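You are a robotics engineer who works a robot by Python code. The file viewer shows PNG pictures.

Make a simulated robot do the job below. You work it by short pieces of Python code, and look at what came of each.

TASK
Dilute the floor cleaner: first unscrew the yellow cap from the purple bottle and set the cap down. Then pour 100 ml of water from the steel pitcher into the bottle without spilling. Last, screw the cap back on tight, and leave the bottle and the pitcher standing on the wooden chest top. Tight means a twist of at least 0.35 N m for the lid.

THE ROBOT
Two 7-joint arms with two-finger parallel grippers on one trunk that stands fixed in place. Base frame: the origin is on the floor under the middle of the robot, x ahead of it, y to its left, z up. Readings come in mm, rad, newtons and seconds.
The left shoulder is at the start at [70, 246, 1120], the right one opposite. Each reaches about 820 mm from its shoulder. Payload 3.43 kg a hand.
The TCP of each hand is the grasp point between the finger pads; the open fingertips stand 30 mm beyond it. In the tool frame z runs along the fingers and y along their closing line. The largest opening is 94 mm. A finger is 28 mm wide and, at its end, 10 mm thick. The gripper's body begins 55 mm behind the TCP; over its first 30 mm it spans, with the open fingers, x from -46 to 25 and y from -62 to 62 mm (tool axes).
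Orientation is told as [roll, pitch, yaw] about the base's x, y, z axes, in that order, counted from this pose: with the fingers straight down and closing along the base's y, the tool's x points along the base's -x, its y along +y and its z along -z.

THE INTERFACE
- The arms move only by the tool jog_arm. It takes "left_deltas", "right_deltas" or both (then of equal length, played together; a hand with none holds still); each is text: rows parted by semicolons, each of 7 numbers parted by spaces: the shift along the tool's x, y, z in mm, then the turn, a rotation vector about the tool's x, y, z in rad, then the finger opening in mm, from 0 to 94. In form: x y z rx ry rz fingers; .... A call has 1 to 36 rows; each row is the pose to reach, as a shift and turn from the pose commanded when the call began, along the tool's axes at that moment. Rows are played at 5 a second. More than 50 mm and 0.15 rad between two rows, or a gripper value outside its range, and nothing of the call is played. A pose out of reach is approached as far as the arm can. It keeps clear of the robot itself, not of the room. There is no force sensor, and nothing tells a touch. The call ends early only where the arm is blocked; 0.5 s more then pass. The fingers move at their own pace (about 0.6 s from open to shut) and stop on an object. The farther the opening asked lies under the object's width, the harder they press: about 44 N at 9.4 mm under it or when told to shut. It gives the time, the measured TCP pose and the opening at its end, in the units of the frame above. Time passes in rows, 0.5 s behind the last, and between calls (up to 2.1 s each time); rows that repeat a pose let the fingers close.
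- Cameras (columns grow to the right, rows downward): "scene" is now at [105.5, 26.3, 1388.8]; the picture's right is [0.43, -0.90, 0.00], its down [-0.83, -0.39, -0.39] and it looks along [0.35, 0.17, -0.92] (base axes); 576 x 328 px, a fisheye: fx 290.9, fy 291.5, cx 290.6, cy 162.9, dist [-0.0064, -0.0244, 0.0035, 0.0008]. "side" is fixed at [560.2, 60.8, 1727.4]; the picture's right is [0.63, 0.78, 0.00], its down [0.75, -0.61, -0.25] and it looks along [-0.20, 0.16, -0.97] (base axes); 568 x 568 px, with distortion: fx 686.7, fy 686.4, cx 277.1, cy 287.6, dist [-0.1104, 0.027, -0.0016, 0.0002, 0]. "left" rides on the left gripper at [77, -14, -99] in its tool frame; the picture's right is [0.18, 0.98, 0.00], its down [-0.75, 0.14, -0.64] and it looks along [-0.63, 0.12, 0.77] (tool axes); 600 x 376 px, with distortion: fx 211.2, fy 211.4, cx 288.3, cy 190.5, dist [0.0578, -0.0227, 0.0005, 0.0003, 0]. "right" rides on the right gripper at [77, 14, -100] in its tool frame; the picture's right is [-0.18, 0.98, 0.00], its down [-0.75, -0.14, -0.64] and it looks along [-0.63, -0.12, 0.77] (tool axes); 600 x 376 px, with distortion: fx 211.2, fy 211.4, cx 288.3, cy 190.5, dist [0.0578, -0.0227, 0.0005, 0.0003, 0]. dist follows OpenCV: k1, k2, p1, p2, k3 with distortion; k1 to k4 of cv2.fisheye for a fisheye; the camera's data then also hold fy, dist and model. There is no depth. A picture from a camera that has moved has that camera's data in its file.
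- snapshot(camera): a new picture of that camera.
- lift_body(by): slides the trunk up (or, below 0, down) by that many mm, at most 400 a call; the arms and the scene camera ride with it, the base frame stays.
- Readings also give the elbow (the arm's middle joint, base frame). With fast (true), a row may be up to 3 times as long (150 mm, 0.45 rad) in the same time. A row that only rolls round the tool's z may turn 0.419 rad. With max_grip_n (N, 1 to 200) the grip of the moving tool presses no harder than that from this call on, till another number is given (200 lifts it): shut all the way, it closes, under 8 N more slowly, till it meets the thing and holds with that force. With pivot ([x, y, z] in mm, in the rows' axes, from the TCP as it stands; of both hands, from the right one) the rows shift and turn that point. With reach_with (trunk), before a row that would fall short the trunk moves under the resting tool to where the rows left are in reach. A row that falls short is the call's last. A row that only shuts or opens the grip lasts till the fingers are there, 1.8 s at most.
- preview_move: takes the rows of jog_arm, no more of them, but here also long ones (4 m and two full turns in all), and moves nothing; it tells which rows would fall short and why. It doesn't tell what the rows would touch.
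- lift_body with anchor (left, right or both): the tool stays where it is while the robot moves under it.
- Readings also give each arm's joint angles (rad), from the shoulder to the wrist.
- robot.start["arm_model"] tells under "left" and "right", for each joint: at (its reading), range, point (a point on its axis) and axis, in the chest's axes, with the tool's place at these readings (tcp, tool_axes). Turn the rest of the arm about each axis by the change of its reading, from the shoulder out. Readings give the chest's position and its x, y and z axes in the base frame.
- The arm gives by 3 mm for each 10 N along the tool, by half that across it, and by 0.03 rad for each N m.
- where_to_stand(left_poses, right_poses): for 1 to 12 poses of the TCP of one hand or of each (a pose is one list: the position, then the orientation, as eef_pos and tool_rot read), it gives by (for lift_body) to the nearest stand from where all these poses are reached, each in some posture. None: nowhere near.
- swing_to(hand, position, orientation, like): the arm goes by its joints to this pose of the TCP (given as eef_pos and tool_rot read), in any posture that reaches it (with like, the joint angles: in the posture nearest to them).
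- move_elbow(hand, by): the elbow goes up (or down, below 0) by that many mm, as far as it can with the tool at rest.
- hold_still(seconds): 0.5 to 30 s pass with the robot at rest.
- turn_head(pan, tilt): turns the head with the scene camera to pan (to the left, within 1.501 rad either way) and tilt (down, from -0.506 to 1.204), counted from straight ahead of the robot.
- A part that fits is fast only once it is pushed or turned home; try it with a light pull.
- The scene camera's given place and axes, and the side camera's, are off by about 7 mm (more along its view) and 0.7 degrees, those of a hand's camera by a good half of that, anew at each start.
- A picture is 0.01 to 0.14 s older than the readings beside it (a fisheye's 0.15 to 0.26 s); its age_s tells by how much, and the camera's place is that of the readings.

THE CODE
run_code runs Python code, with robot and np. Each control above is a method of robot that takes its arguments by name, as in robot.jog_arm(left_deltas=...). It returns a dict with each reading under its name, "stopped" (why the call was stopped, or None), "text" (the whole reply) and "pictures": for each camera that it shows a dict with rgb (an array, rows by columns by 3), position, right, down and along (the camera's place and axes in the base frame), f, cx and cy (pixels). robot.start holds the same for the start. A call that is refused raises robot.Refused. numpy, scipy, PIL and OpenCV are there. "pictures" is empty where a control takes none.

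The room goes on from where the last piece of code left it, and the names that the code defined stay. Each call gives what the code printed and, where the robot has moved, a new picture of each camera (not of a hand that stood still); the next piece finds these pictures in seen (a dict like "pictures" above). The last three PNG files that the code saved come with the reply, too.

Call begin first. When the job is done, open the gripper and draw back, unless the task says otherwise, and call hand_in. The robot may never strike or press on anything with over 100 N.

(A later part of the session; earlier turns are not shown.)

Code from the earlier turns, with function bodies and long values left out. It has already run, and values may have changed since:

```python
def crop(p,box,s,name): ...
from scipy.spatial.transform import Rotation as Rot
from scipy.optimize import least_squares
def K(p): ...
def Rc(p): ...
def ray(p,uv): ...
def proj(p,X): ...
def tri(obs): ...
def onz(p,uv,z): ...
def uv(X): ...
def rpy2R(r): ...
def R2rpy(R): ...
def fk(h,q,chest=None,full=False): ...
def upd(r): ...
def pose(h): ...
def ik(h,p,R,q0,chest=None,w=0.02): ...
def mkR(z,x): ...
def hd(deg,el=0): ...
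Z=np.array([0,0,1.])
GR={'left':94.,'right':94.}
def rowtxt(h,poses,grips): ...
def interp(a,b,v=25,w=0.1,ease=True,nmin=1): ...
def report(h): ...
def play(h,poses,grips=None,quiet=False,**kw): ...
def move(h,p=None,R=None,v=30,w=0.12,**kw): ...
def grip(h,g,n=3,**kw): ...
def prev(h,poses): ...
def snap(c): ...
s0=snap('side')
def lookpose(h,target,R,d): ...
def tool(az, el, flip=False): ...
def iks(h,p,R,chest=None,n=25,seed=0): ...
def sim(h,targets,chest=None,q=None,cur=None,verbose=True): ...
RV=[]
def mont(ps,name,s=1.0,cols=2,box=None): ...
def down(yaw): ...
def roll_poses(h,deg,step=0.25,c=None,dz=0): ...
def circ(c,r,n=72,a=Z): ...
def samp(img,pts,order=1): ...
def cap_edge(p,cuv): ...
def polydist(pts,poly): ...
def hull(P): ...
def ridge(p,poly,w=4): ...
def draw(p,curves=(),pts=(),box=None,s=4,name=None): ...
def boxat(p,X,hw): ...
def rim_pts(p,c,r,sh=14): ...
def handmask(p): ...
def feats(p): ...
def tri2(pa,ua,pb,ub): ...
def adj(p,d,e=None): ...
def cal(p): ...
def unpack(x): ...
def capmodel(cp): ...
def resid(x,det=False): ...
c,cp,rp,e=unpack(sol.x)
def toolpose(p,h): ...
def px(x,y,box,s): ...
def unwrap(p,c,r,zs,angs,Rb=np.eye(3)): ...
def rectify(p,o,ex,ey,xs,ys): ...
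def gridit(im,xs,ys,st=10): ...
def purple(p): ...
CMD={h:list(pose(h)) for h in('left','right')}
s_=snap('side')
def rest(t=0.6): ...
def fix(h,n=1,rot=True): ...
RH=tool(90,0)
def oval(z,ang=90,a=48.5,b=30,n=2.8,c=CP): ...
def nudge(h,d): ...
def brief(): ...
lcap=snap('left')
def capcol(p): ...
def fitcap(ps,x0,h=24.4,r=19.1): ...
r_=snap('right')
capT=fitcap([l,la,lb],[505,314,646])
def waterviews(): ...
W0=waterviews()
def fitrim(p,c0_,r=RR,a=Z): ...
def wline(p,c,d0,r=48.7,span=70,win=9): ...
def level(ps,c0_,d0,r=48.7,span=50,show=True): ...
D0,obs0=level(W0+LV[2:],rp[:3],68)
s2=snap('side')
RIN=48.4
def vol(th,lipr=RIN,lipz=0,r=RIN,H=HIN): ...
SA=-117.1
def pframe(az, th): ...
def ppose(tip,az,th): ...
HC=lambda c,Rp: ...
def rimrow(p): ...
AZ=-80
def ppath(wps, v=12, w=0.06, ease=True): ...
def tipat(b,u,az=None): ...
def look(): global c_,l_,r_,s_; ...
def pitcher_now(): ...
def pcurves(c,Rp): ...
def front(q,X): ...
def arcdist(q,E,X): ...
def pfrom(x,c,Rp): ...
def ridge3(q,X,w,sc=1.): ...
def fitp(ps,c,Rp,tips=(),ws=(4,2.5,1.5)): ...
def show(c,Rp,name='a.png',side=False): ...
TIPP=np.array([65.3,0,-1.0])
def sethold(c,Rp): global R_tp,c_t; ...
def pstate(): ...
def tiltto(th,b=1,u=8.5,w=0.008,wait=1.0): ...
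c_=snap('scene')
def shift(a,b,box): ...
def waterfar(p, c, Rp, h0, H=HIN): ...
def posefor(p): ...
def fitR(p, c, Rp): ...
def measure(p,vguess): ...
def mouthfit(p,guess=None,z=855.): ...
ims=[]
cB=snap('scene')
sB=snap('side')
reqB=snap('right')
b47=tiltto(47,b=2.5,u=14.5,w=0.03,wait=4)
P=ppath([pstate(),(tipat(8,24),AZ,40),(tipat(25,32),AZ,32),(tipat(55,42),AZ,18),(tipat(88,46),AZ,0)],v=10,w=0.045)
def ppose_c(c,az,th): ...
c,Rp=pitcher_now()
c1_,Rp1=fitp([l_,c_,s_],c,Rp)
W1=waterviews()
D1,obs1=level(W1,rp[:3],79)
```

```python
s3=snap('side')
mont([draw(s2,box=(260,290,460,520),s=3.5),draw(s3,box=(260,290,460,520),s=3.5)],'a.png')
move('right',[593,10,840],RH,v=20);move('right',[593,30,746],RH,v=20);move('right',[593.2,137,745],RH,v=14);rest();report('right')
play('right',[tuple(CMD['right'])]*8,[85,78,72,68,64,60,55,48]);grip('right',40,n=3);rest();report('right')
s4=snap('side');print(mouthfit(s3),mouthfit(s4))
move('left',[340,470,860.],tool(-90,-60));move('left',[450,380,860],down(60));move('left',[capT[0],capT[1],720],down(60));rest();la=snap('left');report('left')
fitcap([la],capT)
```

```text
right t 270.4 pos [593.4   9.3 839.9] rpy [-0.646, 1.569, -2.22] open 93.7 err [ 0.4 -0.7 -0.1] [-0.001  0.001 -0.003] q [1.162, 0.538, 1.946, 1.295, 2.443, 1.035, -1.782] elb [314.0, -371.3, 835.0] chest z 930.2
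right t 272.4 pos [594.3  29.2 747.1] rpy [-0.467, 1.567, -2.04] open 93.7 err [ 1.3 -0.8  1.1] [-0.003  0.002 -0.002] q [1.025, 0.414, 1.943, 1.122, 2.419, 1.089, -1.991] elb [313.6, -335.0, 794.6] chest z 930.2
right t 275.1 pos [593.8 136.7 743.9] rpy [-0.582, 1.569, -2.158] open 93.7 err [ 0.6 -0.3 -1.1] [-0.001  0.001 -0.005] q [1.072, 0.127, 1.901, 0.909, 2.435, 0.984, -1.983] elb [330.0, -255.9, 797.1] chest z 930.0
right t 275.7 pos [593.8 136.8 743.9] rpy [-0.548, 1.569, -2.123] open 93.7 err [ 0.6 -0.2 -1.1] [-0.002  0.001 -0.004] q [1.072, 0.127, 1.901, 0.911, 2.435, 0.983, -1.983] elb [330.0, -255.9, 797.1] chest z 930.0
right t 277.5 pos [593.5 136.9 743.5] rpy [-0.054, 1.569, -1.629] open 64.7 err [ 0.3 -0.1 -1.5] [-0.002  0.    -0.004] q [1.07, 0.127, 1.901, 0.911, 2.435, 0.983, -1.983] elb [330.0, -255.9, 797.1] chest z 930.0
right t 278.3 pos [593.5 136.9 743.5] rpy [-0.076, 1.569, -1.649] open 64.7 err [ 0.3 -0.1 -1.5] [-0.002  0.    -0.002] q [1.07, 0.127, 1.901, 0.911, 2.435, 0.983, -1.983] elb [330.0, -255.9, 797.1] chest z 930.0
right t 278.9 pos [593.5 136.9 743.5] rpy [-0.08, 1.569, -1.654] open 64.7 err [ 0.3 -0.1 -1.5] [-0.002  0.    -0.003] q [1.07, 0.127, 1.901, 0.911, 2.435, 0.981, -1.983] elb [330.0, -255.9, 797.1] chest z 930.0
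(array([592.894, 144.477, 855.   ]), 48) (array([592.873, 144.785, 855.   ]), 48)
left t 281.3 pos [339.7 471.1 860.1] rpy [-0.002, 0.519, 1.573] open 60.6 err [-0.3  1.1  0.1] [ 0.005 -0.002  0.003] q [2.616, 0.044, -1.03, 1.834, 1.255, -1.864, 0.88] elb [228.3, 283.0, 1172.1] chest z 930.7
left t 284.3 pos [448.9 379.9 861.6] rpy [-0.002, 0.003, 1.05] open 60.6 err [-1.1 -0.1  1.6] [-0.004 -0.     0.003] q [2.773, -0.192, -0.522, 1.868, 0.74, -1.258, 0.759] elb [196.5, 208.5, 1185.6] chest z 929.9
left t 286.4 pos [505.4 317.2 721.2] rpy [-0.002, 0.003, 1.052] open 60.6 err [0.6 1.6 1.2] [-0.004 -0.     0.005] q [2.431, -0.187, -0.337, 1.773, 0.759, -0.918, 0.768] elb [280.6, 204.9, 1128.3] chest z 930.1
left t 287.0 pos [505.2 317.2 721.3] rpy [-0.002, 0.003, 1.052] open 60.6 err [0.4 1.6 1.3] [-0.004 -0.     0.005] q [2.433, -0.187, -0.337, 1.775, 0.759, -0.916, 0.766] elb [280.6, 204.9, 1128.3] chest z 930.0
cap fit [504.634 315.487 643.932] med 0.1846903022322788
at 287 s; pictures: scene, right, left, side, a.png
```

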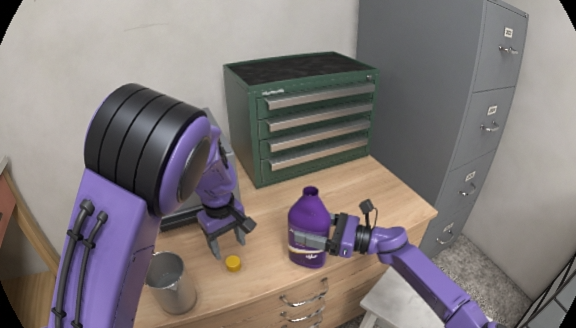

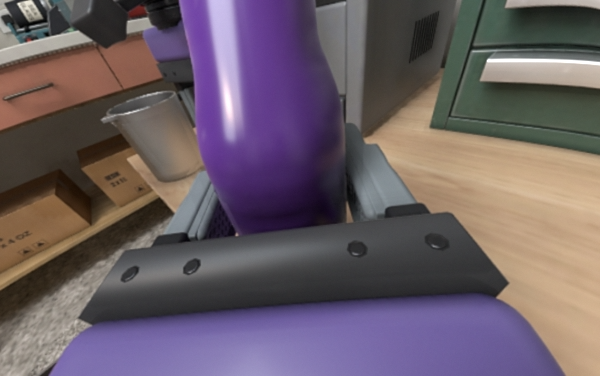

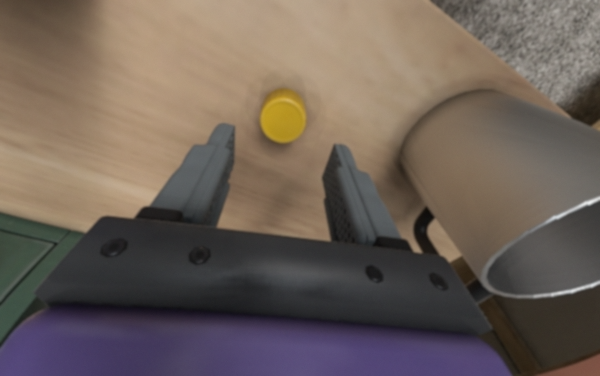

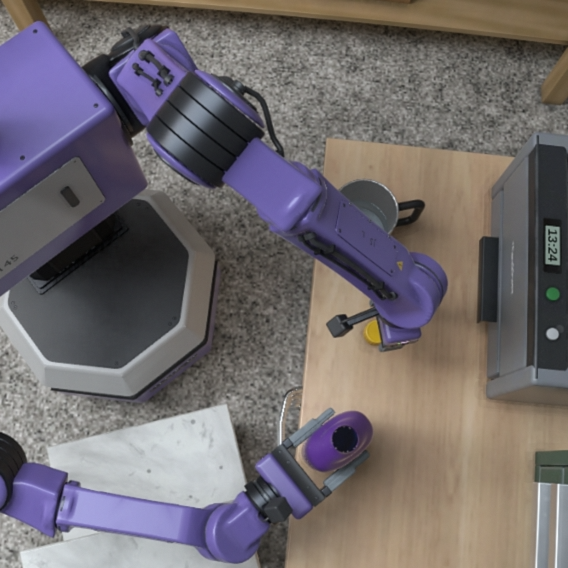

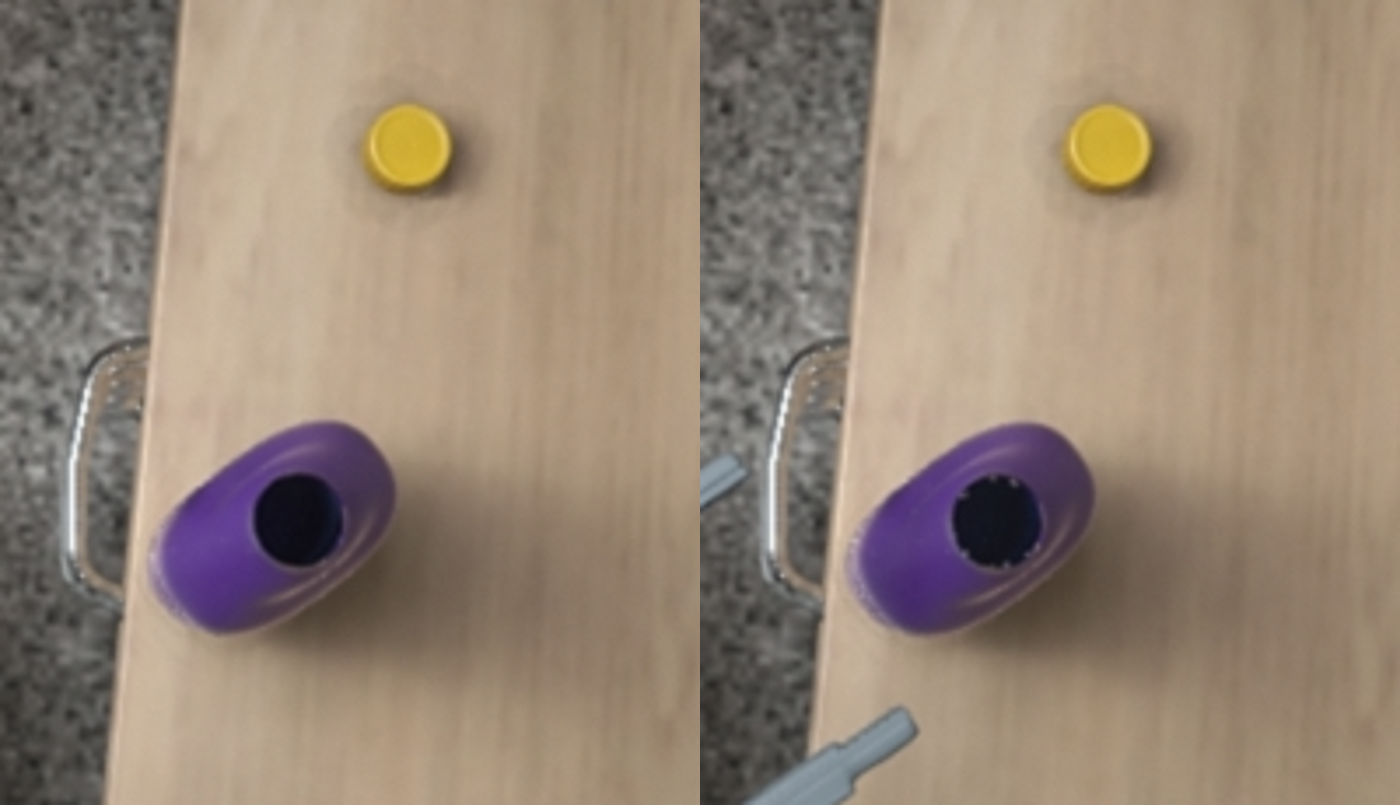

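```python
capT=np.array([504.7,315.5,644.2])
move('left',[capT[0]-.3,capT[1]-.8,653.5],down(60),v=14);rest();report('left')
def capintool(p):
    T,R=toolpose(p,'left');q=cal(p);E=cap_edge(p,proj(q,T+R@[0,0,15]))
    def f(x):
        c=T+R@x;return polydist(E,hull(proj(q,np.r_[circ(c,18.1,48,R[:,2]),circ(c+1.5*R[:,2],19.1,48,R[:,2]),circ(c+24.4*R[:,2],19.1,48,R[:,2])])))
    s=least_squares(f,[0,0,10.],loss='cauchy',f_scale=.5);print('cap in tool',s.x,'n',len(E),np.median(abs(s.fun)));return s.x
l=snap('left');capintool(l);print(capcol(l))
```

```text
left t 288.9 pos [505.3 315.5 654.3] rpy [-0.002, 0.003, 1.052] open 60.6 err [0.9 0.8 0.8] [-0.004 -0.     0.005] q [2.279, -0.147, -0.305, 1.742, 0.752, -0.759, 0.696] elb [306.6, 214.7, 1098.8] chest z 930.0
left t 289.5 pos [505.3 315.5 654.3] rpy [-0.002, 0.003, 1.052] open 60.6 err [0.9 0.8 0.8] [-0.004 -0.     0.005] q [2.279, -0.147, -0.305, 1.742, 0.752, -0.759, 0.696] elb [306.6, 214.7, 1098.8] chest z 930.0
cap in tool [1.238 0.736 8.315] n 65 0.29275326380238603
(np.float64(119.77), np.float64(190.82))
at 289 s; pictures: scene, left, side
```

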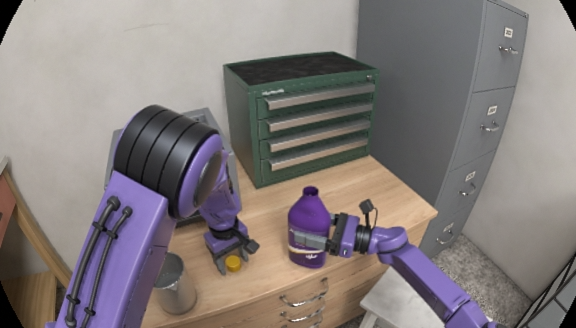

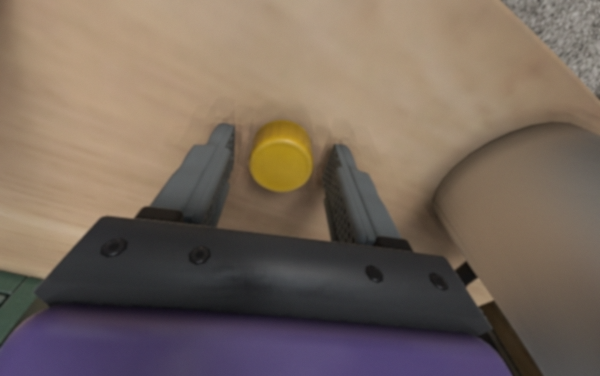

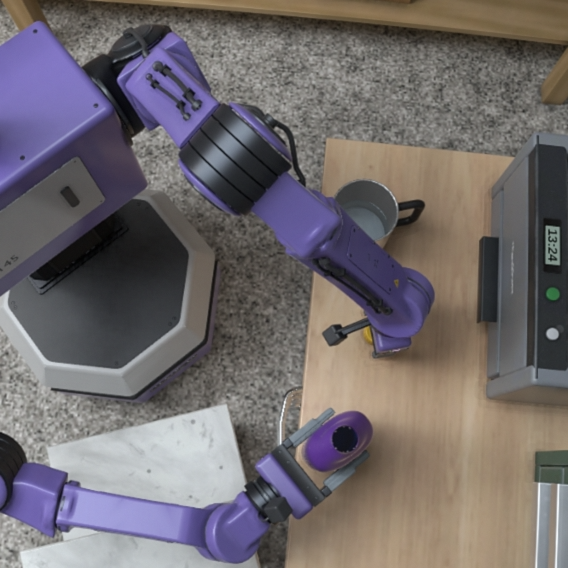

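```python
nudge('left',CMD['left'][1][:,0]*0.8);l=snap('left');capintool(l);print(capcol(l))
play('left',[tuple(CMD['left'])]*6,[52,46,42,38,30,20]);grip('left',10,n=2);l=snap('left');capintool(l);print(capcol(l))
move('left',[capT[0],capT[1],760],down(60),v=20);l=snap('left');capintool(l);print(capcol(l))
```

```text
left t 290.5 pos [505.3 313.3 655.2] rpy [-0.002, 0.003, 1.052] open 60.6 err [ 0.9 -1.4  1.7] [-0.004 -0.     0.005] q [2.281, -0.148, -0.302, 1.745, 0.752, -0.757, 0.696] elb [305.5, 211.0, 1097.2] chest z 930.0
cap in tool [-1.248  1.473 10.347] n 65 0.24045174340142017
(np.float64(122.06), np.float64(192.47))
left t 292.3 pos [505.6 313.3 654.9] rpy [-0.002, 0.003, 1.052] open 38.1 err [ 1.2 -1.4  1.4] [-0.004 -0.     0.005] q [2.279, -0.148, -0.302, 1.744, 0.752, -0.757, 0.698] elb [307.9, 211.1, 1098.2] chest z 930.0
left t 292.8 pos [505.6 313.4 654.9] rpy [-0.002, 0.003, 1.052] open 38.1 err [ 1.2 -1.3  1.4] [-0.004 -0.     0.005] q [2.279, -0.148, -0.302, 1.744, 0.752, -0.757, 0.696] elb [307.9, 211.1, 1098.2] chest z 930.0
cap in tool [-0.908  1.947  9.808] n 63 0.23182274795321822
(np.float64(122.14), np.float64(192.85))
left t 294.8 pos [503.9 315.2 760.6] rpy [-0.002, 0.003, 1.05] open 38.1 err [-0.8 -0.3  0.6] [-0.004 -0.     0.003] q [2.529, -0.192, -0.333, 1.78, 0.73, -1.012, 0.836] elb [254.2, 202.6, 1148.4] chest z 930.0
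cap in tool [-1.36   0.225  9.602] n 63 0.27022053937147256
(np.float64(121.92), np.float64(192.39))
at 295 s; pictures: scene, right, left, side
```

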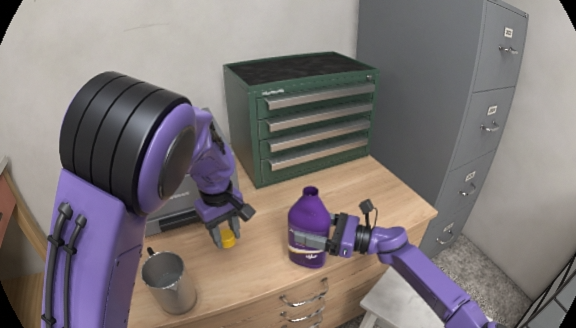

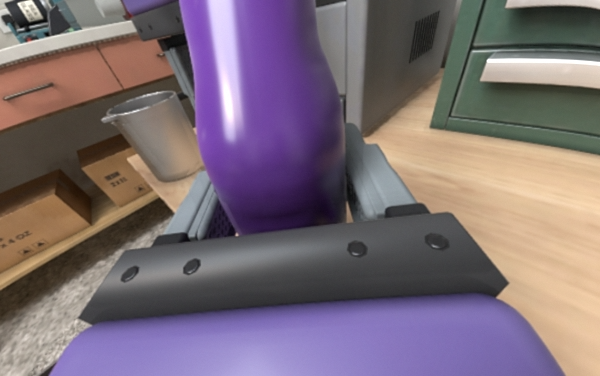

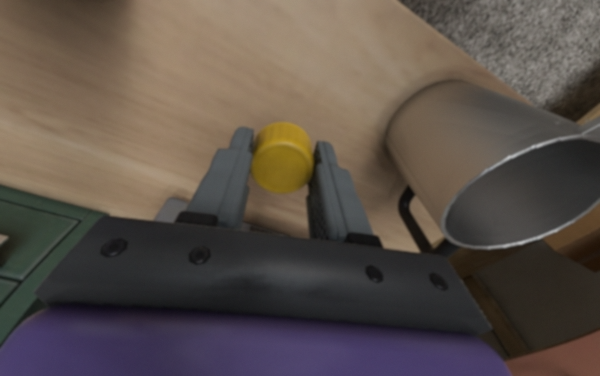

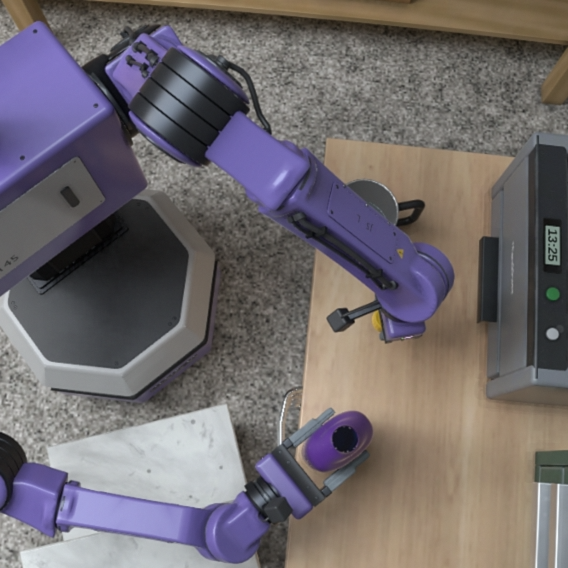

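```python
BX=np.array([593.2,144.7,0])
move('left',[capT[0],capT[1],940],down(70),v=30)
move('left',BX+Z*939,down(123),v=20);rest();report('left');l1_=snap('left')
move('left',BX+Z*900,down(123),v=10);rest();report('left');look()
mont([draw(lcap,box=(220,60,350,200),s=4),draw(l1_,box=(220,60,350,200),s=4),draw(c_,box=(275,150,345,220),s=7.5)],'a.png',cols=3)
print(mouthfit(lcap),mouthfit(l1_))
```

```text
left t 297.0 pos [504.4 315.2 941.4] rpy [-0.003, 0.001, 1.224] open 38.1 err [-0.3 -0.3  1.4] [-0.002 -0.002  0.002] q [2.775, -0.234, -0.414, 1.576, 0.829, -1.576, 1.272] elb [196.0, 190.8, 1187.5] chest z 930.4
left t 300.5 pos [592.2 143.8 941. ] rpy [-0.001, 0.005, 2.149] open 38.1 err [-1.  -0.9  2. ] [-0.004 -0.004  0.002] q [2.519, -0.269, -0.084, 1.066, 0.81, -1.747, 2.745] elb [259.5, 176.5, 1138.9] chest z 930.2
left t 301.1 pos [592.2 144.  941. ] rpy [-0.001, 0.005, 2.149] open 38.1 err [-1.  -0.7  2. ] [-0.004 -0.004  0.002] q [2.519, -0.269, -0.084, 1.066, 0.81, -1.747, 2.744] elb [259.5, 176.5, 1138.9] chest z 930.2
left t 302.6 pos [592.6 145.8 900.9] rpy [-0.001, 0.005, 2.147] open 38.1 err [-0.6  1.1  0.9] [-0.004 -0.004  0.   ] q [2.505, -0.253, -0.038, 1.155, 0.71, -1.602, 2.693] elb [260.0, 172.0, 1138.5] chest z 929.9
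left t 303.2 pos [592.7 145.8 900.5] rpy [-0.001, 0.005, 2.149] open 38.1 err [-0.5  1.1  0.5] [-0.004 -0.004  0.002] q [2.505, -0.253, -0.038, 1.155, 0.71, -1.6, 2.691] elb [260.0, 172.0, 1138.5] chest z 929.9
(array([593.734, 144.276, 855.   ]), 28) (array([594.861, 144.508, 855.   ]), 27)
at 303 s; pictures: scene, left, side, a.png
```

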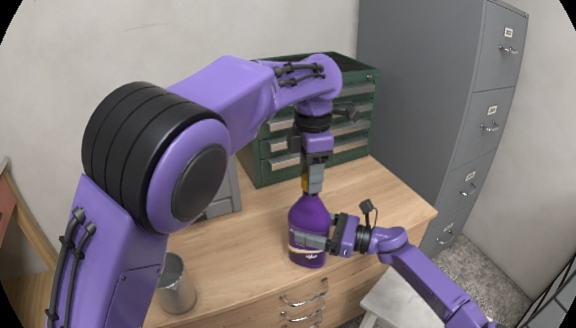

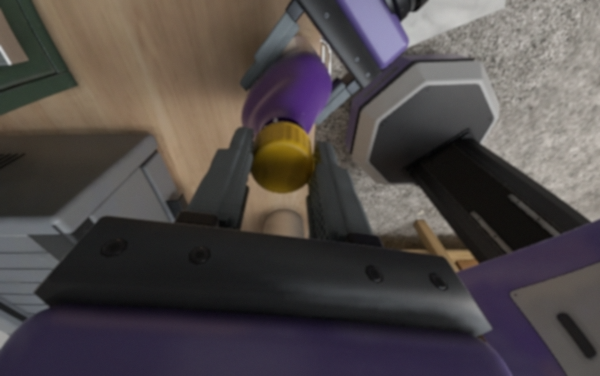

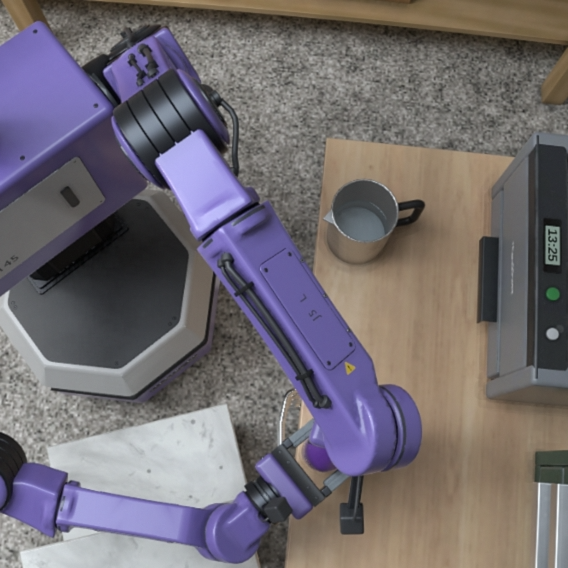

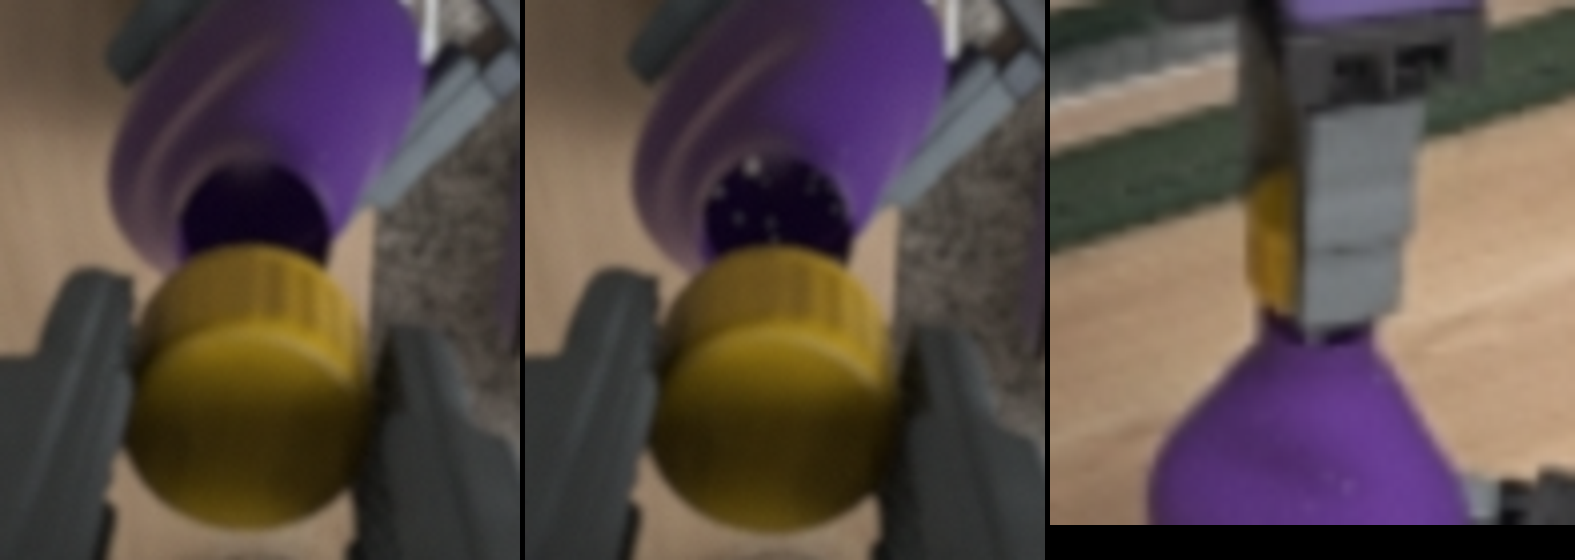

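```python
BX=np.array([593.5,144.4,0])
for z in (894,890,887,885,883.5,882):
    move('left',BX+Z*z,v=3,quiet=True);brief()
    if pose('left')[0][2]-z>3: break
```

```text
yaw 123 l pos [593.8 145.5 895.6] err [0.3 1.1 1.6] rot [-0.004 -0.004  0.002] op 38.1 | r pos [593.6 136.8 743.4] err [ 0.4 -0.2 -1.6] rot [-0.001  0.    -0.002] op 64.7
yaw 123 l pos [593.8 143.9 891.5] err [ 0.3 -0.5  1.5] rot [-0.004 -0.004  0.002] op 38.1 | r pos [593.6 136.8 743.4] err [ 0.4 -0.2 -1.6] rot [-0.002  0.    -0.004] op 64.7
yaw 123 l pos [594.8 144.8 888.2] err [1.3 0.4 1.2] rot [-0.004 -0.004  0.002] op 38.1 | r pos [593.6 136.8 743.4] err [ 0.4 -0.2 -1.6] rot [-0.002  0.    -0.006] op 64.7
yaw 123 l pos [594.1 142.9 885.8] err [ 0.6 -1.5  0.8] rot [ 0.001 -0.001  0.   ] op 38.1 | r pos [593.6 136.8 743.5] err [ 0.4 -0.2 -1.5] rot [-0.001  0.001 -0.002] op 64.7
yaw 123 l pos [594.  143.2 885.8] err [ 0.5 -1.2  2.3] rot [-0.001 -0.002  0.   ] op 38.1 | r pos [593.6 136.9 743.5] err [ 0.4 -0.1 -1.5] rot [-0.001  0.    -0.006] op 64.7
yaw 123 l pos [593.7 143.1 885.8] err [ 0.2 -1.3  3.8] rot [-0.    -0.004  0.   ] op 38.1 | r pos [593.4 136.9 743.5] err [ 0.2 -0.1 -1.5] rot [-0.002 -0.001 -0.006] op 64.7
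at 307 s; pictures: scene, right, left, side
```

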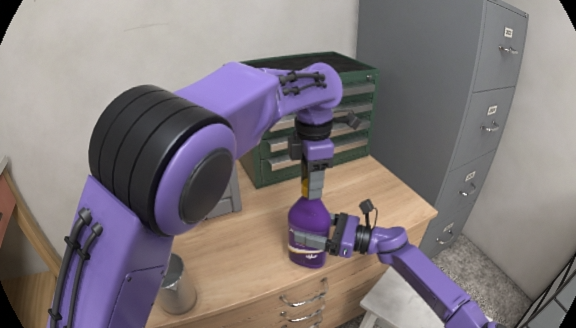

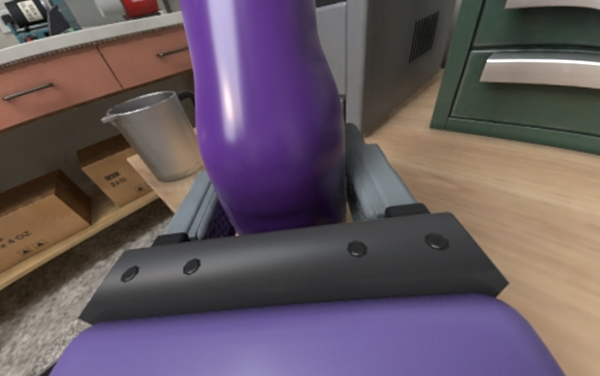

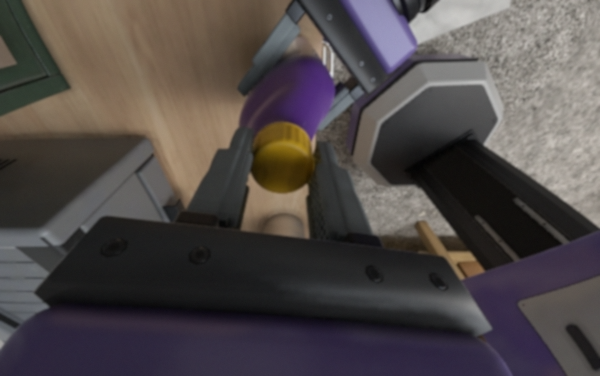

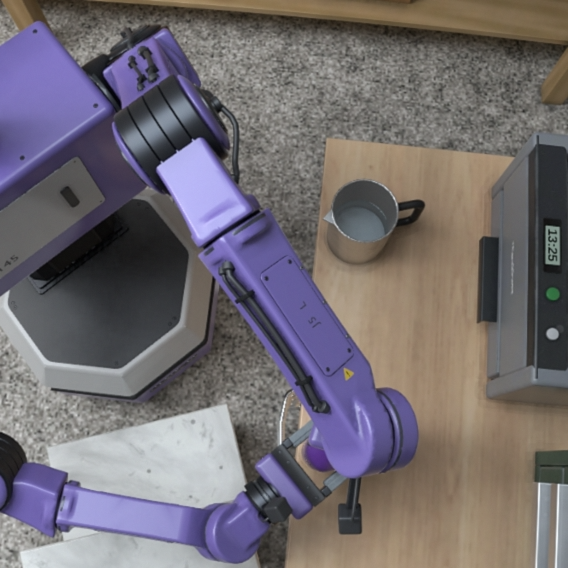

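```python
def lag():
    a=Rot.from_matrix(pose('left')[1]@CMD['left'][1].T).as_rotvec()[2];b=Rot.from_matrix(pose('right')[1]@CMD['right'][1].T).as_rotvec()[2];return a,b
move('left',[593.4,144.7,882.6],v=3,quiet=True)
tot=0
while tot<240:
    d=25 if tot<150 else 10
    play('left',roll_poses('left',-d,0.1,dz=-3.2*d/360),quiet=True);tot+=d;print(tot,end=' ');brief()
    if lag()[0]>0.012: break
```

```text
25 yaw 98 l pos [592.4 143.6 884.6] err [-1.  -1.1  2.2] rot [-0.004 -0.002  0.001] op 38.1 | r pos [593.3 137.  743.5] err [ 0.1  0.  -1.5] rot [-0.002 -0.002 -0.005] op 64.7
50 yaw 73 l pos [592.3 143.4 884.3] err [-1.1 -1.3  2.1] rot [-0.    -0.001  0.002] op 38.1 | r pos [593.3 136.9 743.5] err [ 0.1 -0.1 -1.5] rot [-0.001 -0.001 -0.005] op 64.7
75 yaw 48 l pos [593.1 142.3 885.4] err [-0.3 -2.4  3.5] rot [-0.001 -0.003 -0.002] op 38.1 | r pos [592.  136.6 744.7] err [-1.2 -0.4 -0.3] rot [-0.    -0.005 -0.004] op 64.7
100 yaw 23 l pos [593.5 142.6 885.1] err [ 0.1 -2.1  3.4] rot [-0.003 -0.002  0.002] op 38.1 | r pos [592.2 136.7 744.7] err [-1.  -0.3 -0.3] rot [-0.001 -0.002 -0.006] op 64.7
125 yaw -2 l pos [593.2 144.6 883.4] err [-0.2 -0.1  1.9] rot [-0.002 -0.004 -0.003] op 38.1 | r pos [592.2 136.8 744.7] err [-1.  -0.2 -0.3] rot [-0.002 -0.003 -0.005] op 64.7
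150 yaw -27 l pos [593.  144.5 883.1] err [-0.4 -0.2  1.8] rot [-0.001 -0.005  0.002] op 38.1 | r pos [592.1 136.7 744.7] err [-1.1 -0.3 -0.3] rot [-0.001 -0.003 -0.005] op 64.7
160 yaw -37 l pos [592.3 142.6 883.3] err [-1.1 -2.1  2.1] rot [ 0.    -0.006  0.001] op 38.1 | r pos [591.9 136.7 744.8] err [-1.3 -0.3 -0.2] rot [-0.001 -0.006 -0.006] op 64.7
170 yaw -47 l pos [592.6 142.7 883.2] err [-0.8 -2.   2.1] rot [-0.001 -0.005  0.003] op 38.1 | r pos [592.  136.7 744.7] err [-1.2 -0.3 -0.3] rot [-0.001 -0.003 -0.005] op 64.7
180 yaw -57 l pos [592.8 142.7 883.1] err [-0.6 -2.   2.1] rot [-0.002 -0.005  0.006] op 38.1 | r pos [592.1 136.7 744.7] err [-1.1 -0.3 -0.3] rot [-0.001 -0.003 -0.005] op 64.7
190 yaw -67 l pos [593.4 144.4 882.8] err [ 0.  -0.3  1.9] rot [-0.    -0.004  0.001] op 38.1 | r pos [592.2 136.7 744.7] err [-1.  -0.3 -0.3] rot [-0.001 -0.002 -0.003] op 64.7
200 yaw -77 l pos [593.1 144.9 883.2] err [-0.3  0.2  2.4] rot [-0.004 -0.004  0.006] op 38.1 | r pos [592.1 137.  744.8] err [-1.1  0.  -0.2] rot [-0.004 -0.004 -0.003] op 64.7
210 yaw -87 l pos [593.1 144.4 883. ] err [-0.3 -0.3  2.3] rot [-0.002 -0.005  0.002] op 38.1 | r pos [592.1 136.8 744.7] err [-1.1 -0.2 -0.3] rot [-0.002 -0.004 -0.003] op 64.7
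220 yaw -97 l pos [594.6 144.7 882.3] err [1.2 0.  1.7] rot [ 0.002 -0.003  0.003] op 38.1 | r pos [592.2 136.7 744.7] err [-1.  -0.3 -0.3] rot [-0.001 -0.003 -0.006] op 64.7
230 yaw -107 l pos [594.7 144.6 882.2] err [ 1.3 -0.1  1.6] rot [ 0.001 -0.004  0.001] op 38.1 | r pos [592.2 136.6 744.7] err [-1.  -0.4 -0.3] rot [-0.002 -0.004 -0.003] op 64.7
240 yaw -117 l pos [594.8 144.6 882.1] err [ 1.4 -0.1  1.6] rot [ 0.001 -0.003 -0.001] op 38.1 | r pos [592.3 136.7 744.7] err [-0.9 -0.3 -0.3] rot [-0.001 -0.002 -0.006] op 64.7
at 324 s; pictures: scene, right, left, side
```

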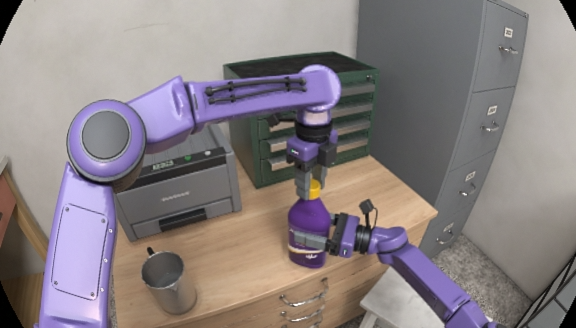

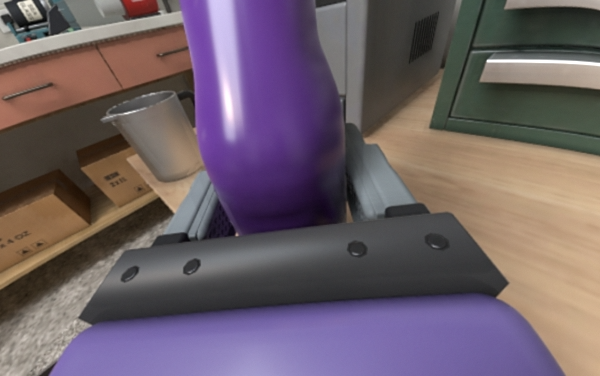

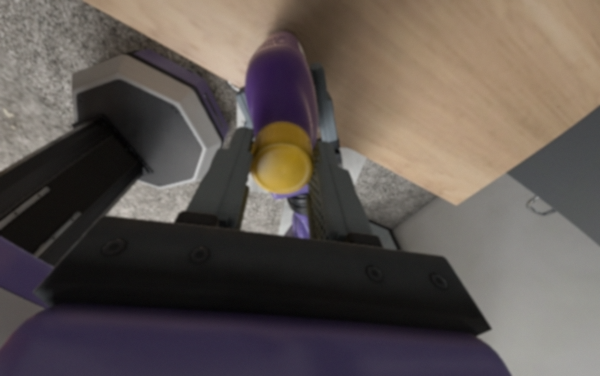

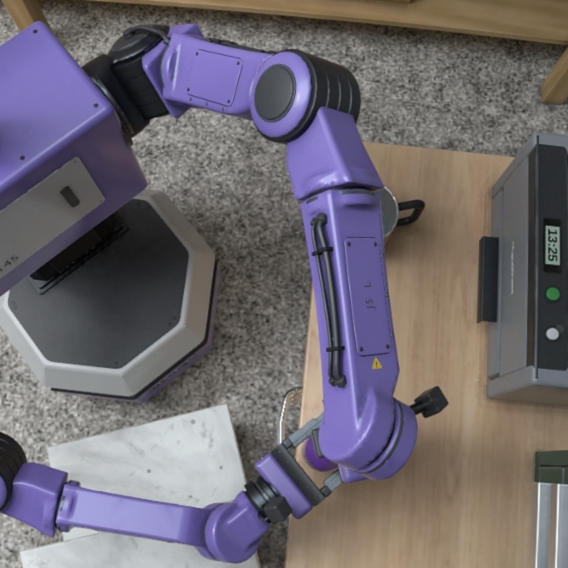

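```python
while tot<335:
    d=5
    play('left',roll_poses('left',-d,0.05,dz=-1.5*d/360),quiet=True);tot+=d;print(tot,end=' ');brief()
    a,b=lag()
    if a-b>0.048: break
report('left')
```

```text
245 yaw -122 l pos [594.9 144.6 882. ] err [ 1.5 -0.1  1.6] rot [ 0.    -0.001  0.005] op 38.1 | r pos [592.3 136.6 744.7] err [-0.9 -0.4 -0.3] rot [-0.001 -0.002 -0.004] op 64.7
250 yaw -127 l pos [594.7 144.8 882. ] err [1.3 0.1 1.6] rot [-0.002 -0.004  0.008] op 38.1 | r pos [592.1 136.7 744.7] err [-1.1 -0.3 -0.3] rot [-0.002 -0.003 -0.013] op 64.7
255 yaw -132 l pos [595.  144.9 881.9] err [1.6 0.2 1.5] rot [-0.001 -0.003  0.013] op 38.1 | r pos [592.3 136.8 744.7] err [-0.9 -0.2 -0.3] rot [-0.002 -0.002 -0.012] op 64.7
260 yaw -137 l pos [593.6 145.7 883.2] err [0.2 1.  2.8] rot [-0.002 -0.001  0.016] op 38.1 | r pos [592.5 136.8 744.7] err [-0.7 -0.2 -0.3] rot [-0.003 -0.001 -0.017] op 64.7
265 yaw -142 l pos [593.5 145.4 883.2] err [0.1 0.7 2.8] rot [ 0.001 -0.004  0.022] op 38.1 | r pos [593.5 136.7 745.7] err [ 0.3 -0.3  0.7] rot [-0.001 -0.002 -0.02 ] op 64.7
270 yaw -147 l pos [593.4 144.3 883.4] err [ 0.  -0.4  3.1] rot [ 0.001 -0.007  0.024] op 38.1 | r pos [593.2 136.8 745.7] err [ 0.  -0.2  0.7] rot [-0.001 -0.003 -0.02 ] op 64.7
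275 yaw -152 l pos [594.7 144.8 881.8] err [1.3 0.1 1.5] rot [ 0.    -0.007  0.038] op 38.1 | r pos [593.9 137.1 745.7] err [0.7 0.1 0.7] rot [-0.002 -0.005 -0.033] op 64.7
left t 329.4 pos [594.7 144.8 881.8] rpy [0.003, 0.006, -2.615] open 38.1 err [1.3 0.1 1.5] [ 0.    -0.007  0.038] q [2.187, 0.351, 0.969, 1.183, -0.344, -1.805, -1.421] elb [309.2, 323.3, 1076.7] chest z 929.1
at 329 s; pictures: scene, right, left, side
```

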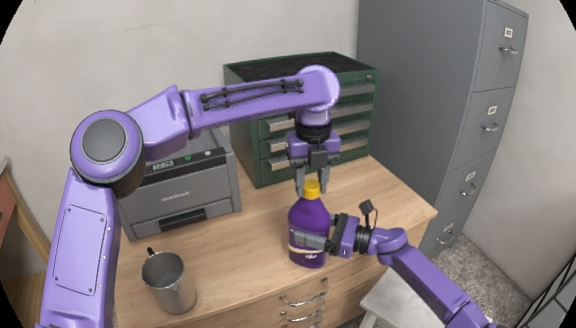

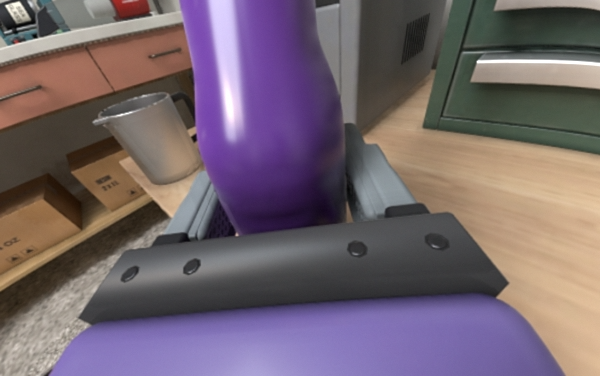

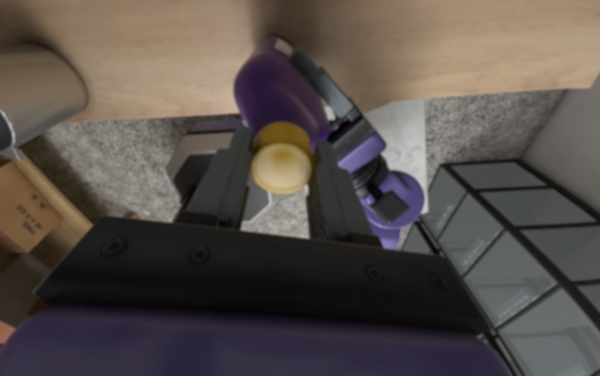

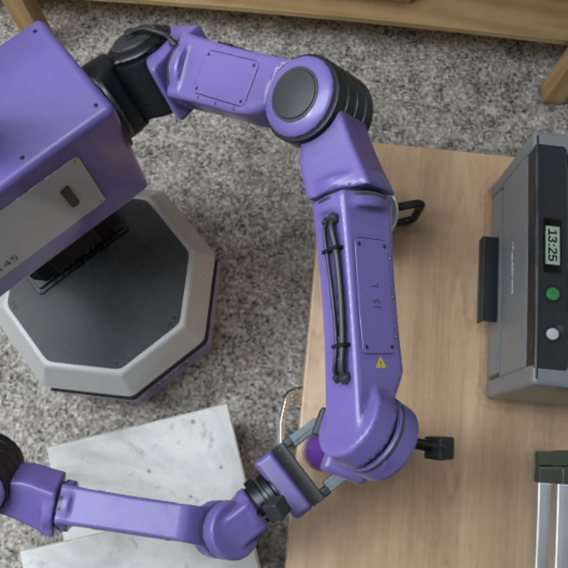

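```python
play('left',roll_poses('left',2,0.05),quiet=True);brief()
for z in (883,886):
    move('left',[593.4,144.7,z],v=2,quiet=True);brief()
move('left',[593.4,144.7,881],v=2,quiet=True);brief()
play('left',[tuple(CMD['left'])]*6,[28,34,39,45,52,60],quiet=True);brief()
move('left',[593.4,144.7,960],v=15);lf=snap('left')
play('right',[tuple(CMD['right'])]*6,[56,62,68,76,86,94])
move('right',[593,20,748],RH,v=16);move('right',[590,-10,860],RH,v=25);rest()
GR['left']=94
move('left',[500,260,1040],down(-120),v=25);move('left',[400,400,1080],down(-30),v=25,w=0.15);rest(1.5)
look()
x=fitcap([lf,r_,s_],[593.4,144.7,872.5]);print(mouthfit(s3)[0],cp)
mont([draw(cal(RV[3]),box=(250,50,370,230),s=4),draw(cal(r_),box=(250,50,370,230),s=4),draw(c_,box=(265,165,355,280),s=6)],'a.png',cols=3)
mont([s0,s_],'b.png',1.3)
```

```text
yaw -150 l pos [594.2 144.8 882. ] err [0.8 0.1 1.7] rot [-0.003 -0.007  0.02 ] op 38.1 | r pos [593.5 137.1 745.2] err [0.3 0.1 0.2] rot [-0.002 -0.006 -0.021] op 64.7
yaw -150 l pos [594.6 144.6 882. ] err [ 1.2 -0.1 -1. ] rot [-0.002 -0.005  0.02 ] op 38.1 | r pos [593.7 137.  745.2] err [0.5 0.  0.2] rot [-0.001 -0.005 -0.023] op 64.7
yaw -150 l pos [594.1 145.1 883.3] err [ 0.7  0.4 -2.7] rot [-0.002 -0.002  0.02 ] op 38.1 | r pos [593.8 136.6 746. ] err [ 0.6 -0.4  1. ] rot [-0.004 -0.004 -0.022] op 64.7
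yaw -150 l pos [593.5 144.8 883. ] err [0.1 0.1 2. ] rot [-0.002 -0.002  0.018] op 38.1 | r pos [594.4 136.  745.1] err [ 1.2 -1.   0.1] rot [-0.004 -0.005 -0.024] op 64.7
yaw -150 l pos [593.  144.6 882.7] err [-0.4 -0.1  1.7] rot [-0.002 -0.006  0.002] op 60.2 | r pos [594.3 135.9 744.5] err [ 1.1 -1.1 -0.5] rot [-0.002 -0.002 -0.008] op 64.7
left t 336.8 pos [593.1 144.  960.5] rpy [0.005, 0.004, -2.616] open 60.2 err [-0.3 -0.7  0.5] [-0.002 -0.006  0.002] q [2.276, 0.276, 0.967, 1.009, -0.141, -2.03, -1.384] elb [294.9, 299.7, 1104.5] chest z 929.1
right t 338.8 pos [594.  135.9 744.3] rpy [-0.82, 1.57, -2.396] open 93.7 err [ 0.8 -1.1 -0.7] [-0.001  0.001 -0.005] q [1.068, 0.129, 1.902, 0.915, 2.435, 0.981, -1.981] elb [328.7, -257.0, 797.7] chest z 929.1
right t 341.4 pos [593.3  18.8 747.9] rpy [-0.463, 1.569, -2.044] open 93.7 err [ 0.3 -1.2 -0.1] [-0.002  0.001 -0.01 ] q [1.019, 0.442, 1.95, 1.14, 2.417, 1.101, -1.991] elb [307.5, -341.8, 796.5] chest z 929.1
right t 343.1 pos [589.5  -9.8 861. ] rpy [-0.552, 1.569, -2.128] open 93.7 err [-0.5  0.2  1. ] [-0.002  0.001 -0.005] q [1.175, 0.593, 1.967, 1.344, 2.436, 1.051, -1.747] elb [312.1, -387.3, 845.1] chest z 931.9
left t 346.4 pos [ 499.5  260.  1039.7] rpy [0.002, 0.002, -2.095] open 93.9 err [-0.5  0.  -0.3] [ 0.001 -0.003 -0.001] q [2.69, 0.588, 0.759, 1.36, 0.023, -2.178, -0.862] elb [198.4, 389.7, 1150.6] chest z 930.2
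left t 350.0 pos [ 400.5  399.1 1079.7] rpy [0.0, -0.005, -0.525] open 93.9 err [ 0.5 -0.9 -0.3] [-0.003 -0.004 -0.001] q [2.965, 0.993, 0.747, 1.497, 0.318, -2.841, 1.11] elb [122.5, 477.8, 1100.1] chest z 929.9
Traceback (most recent call last):
  File "code58", line 13, in <module>
    x=fitcap([lf,r_,s_],[593.4,144.7,872.5]);print(mouthfit(s3)[0],cp)
  File "code31", line 9, in fitcap
    s=least_squares(f,np.array(x0,float),loss='cauchy',f_scale=.6);print('cap fit',s.x,'med',np.median(abs(s.fun)));return s.x
  File "code31", line 8, in <lambda>
    f=lambda x:np.concatenate([polydist(e,hull(proj(cal(p),capmodel([x[0],x[1],x[2],x[2]-h,r])))) for p,e in zip(ps,E)])
                               ~~~~~~~~^^^^^^^^^^^^^^^^^^^^^^^^^^^^^^^^^^^^^^^^^^^^^^^^^^^^^^^^^^
  File "code13", line 24, in polydist
    t=np.clip(((pts[:,None]-a)*ab).sum(-1)/(ab*ab).sum(-1),0,1);cl=a+t[...,None]*ab;d=np.linalg.norm(pts[:,None]-cl,axis=-1);i=d.argmin(1)
                ~~~^^^^^^^^
TypeError: 'NoneType' object is not subscriptable
at 351 s; pictures: scene, right, left, side
```

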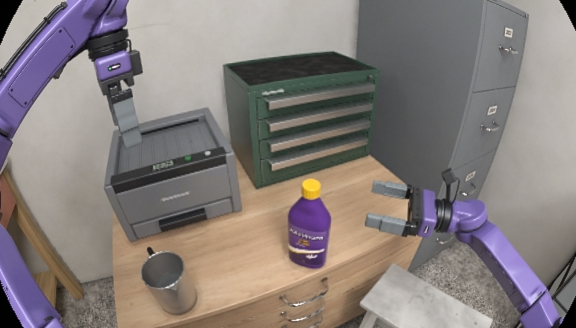

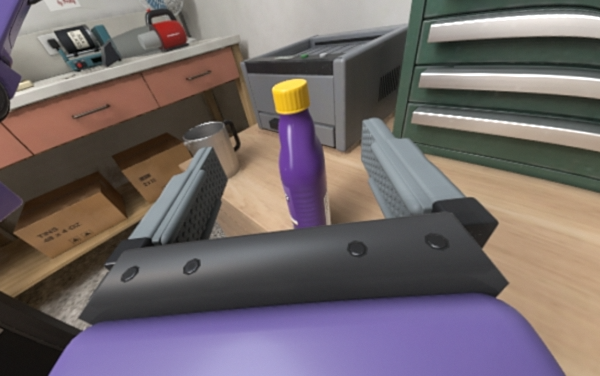

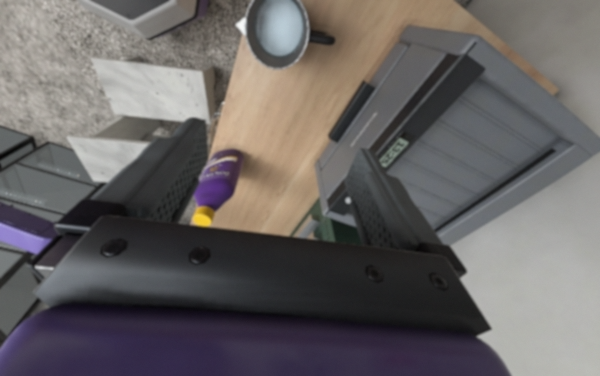

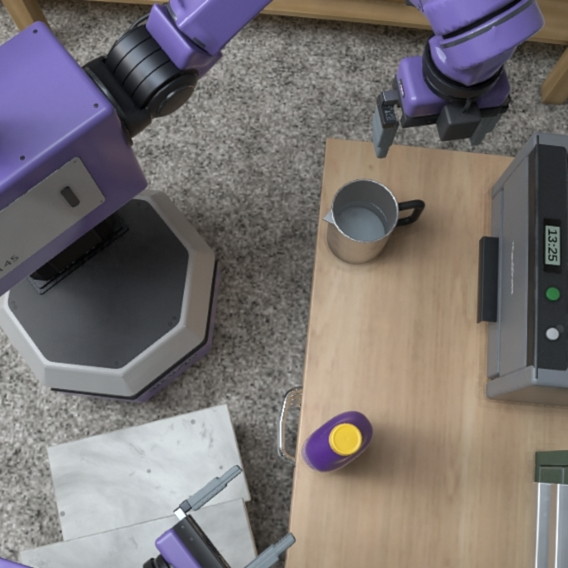

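```python
x=fitcap([r_,s_],[593.4,144.7,872.5]);print('start',cp)
mont([draw(cal(RV[3]),[capmodel(cp)[48:]],box=(250,50,370,230),s=4),draw(cal(r_),[capmodel(cp)[48:]],box=(240,50,360,230),s=4),draw(c_,box=(265,165,355,280),s=6)],'a.png',cols=3)
mont([s0,s_],'b.png',1.3)
```

```text
cap fit [593.733 144.3   872.617] med 0.1562164265082851
start [593.493 144.768 872.493 848.105  19.103]
at 351 s; pictures: a.png, b.png
```

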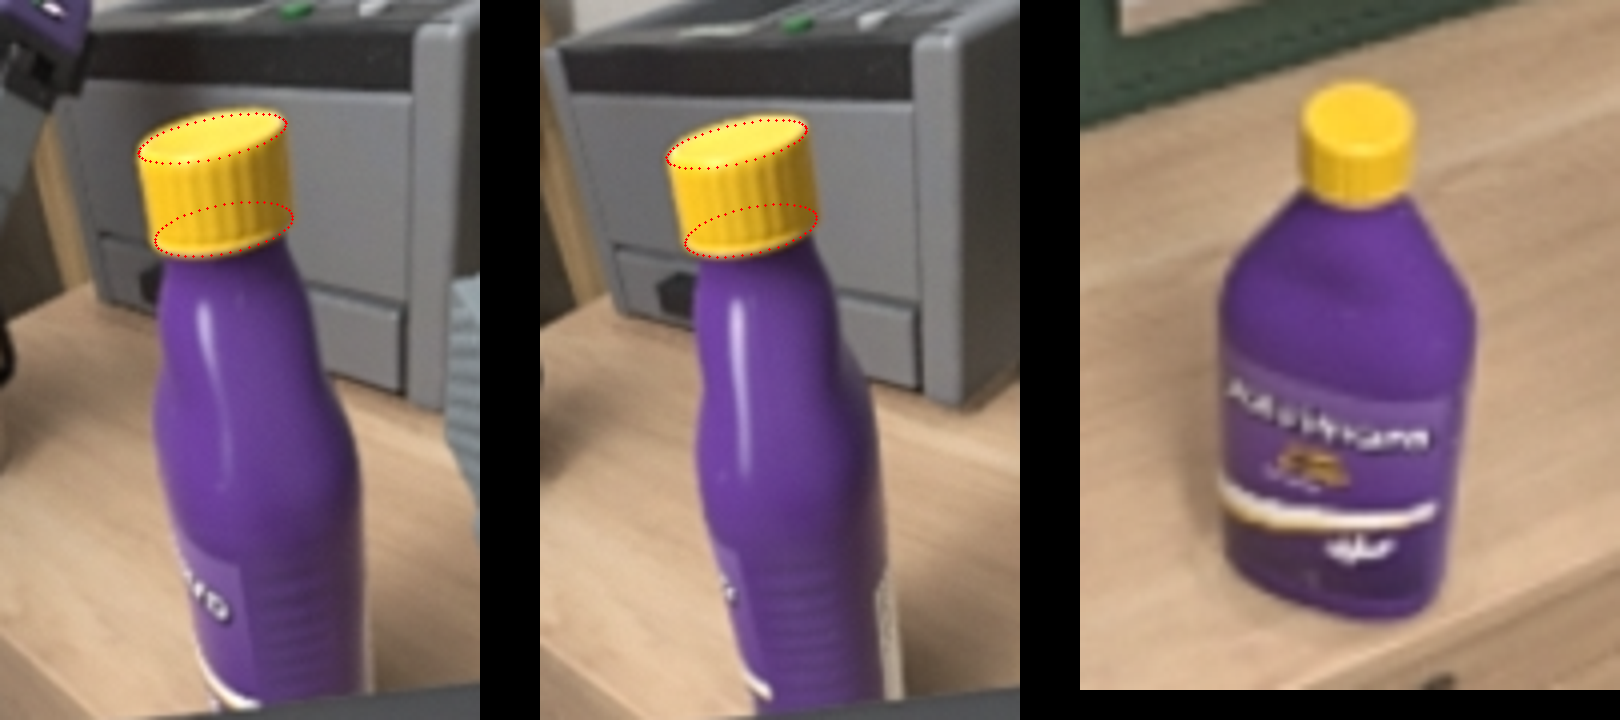

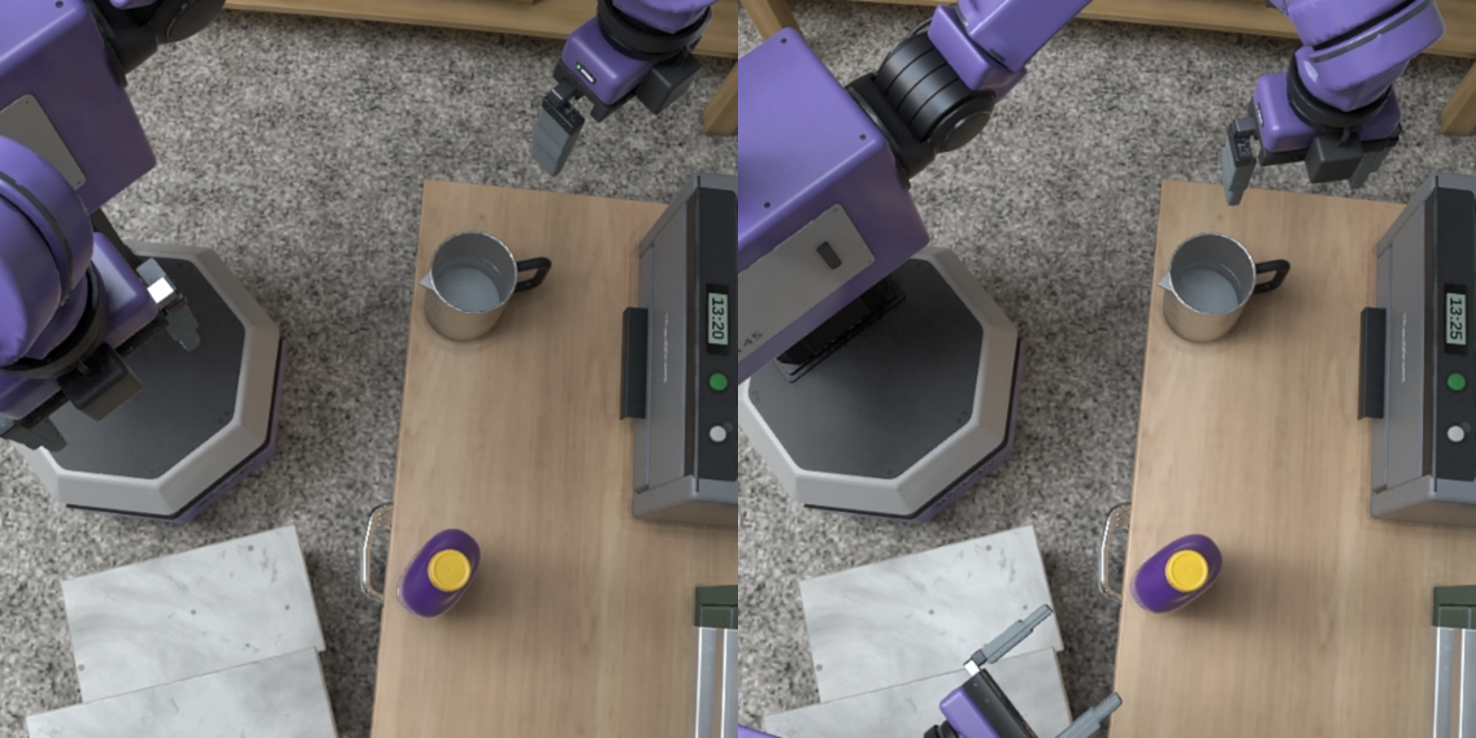

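Request:
hand_in()

```text
Handed in.
```

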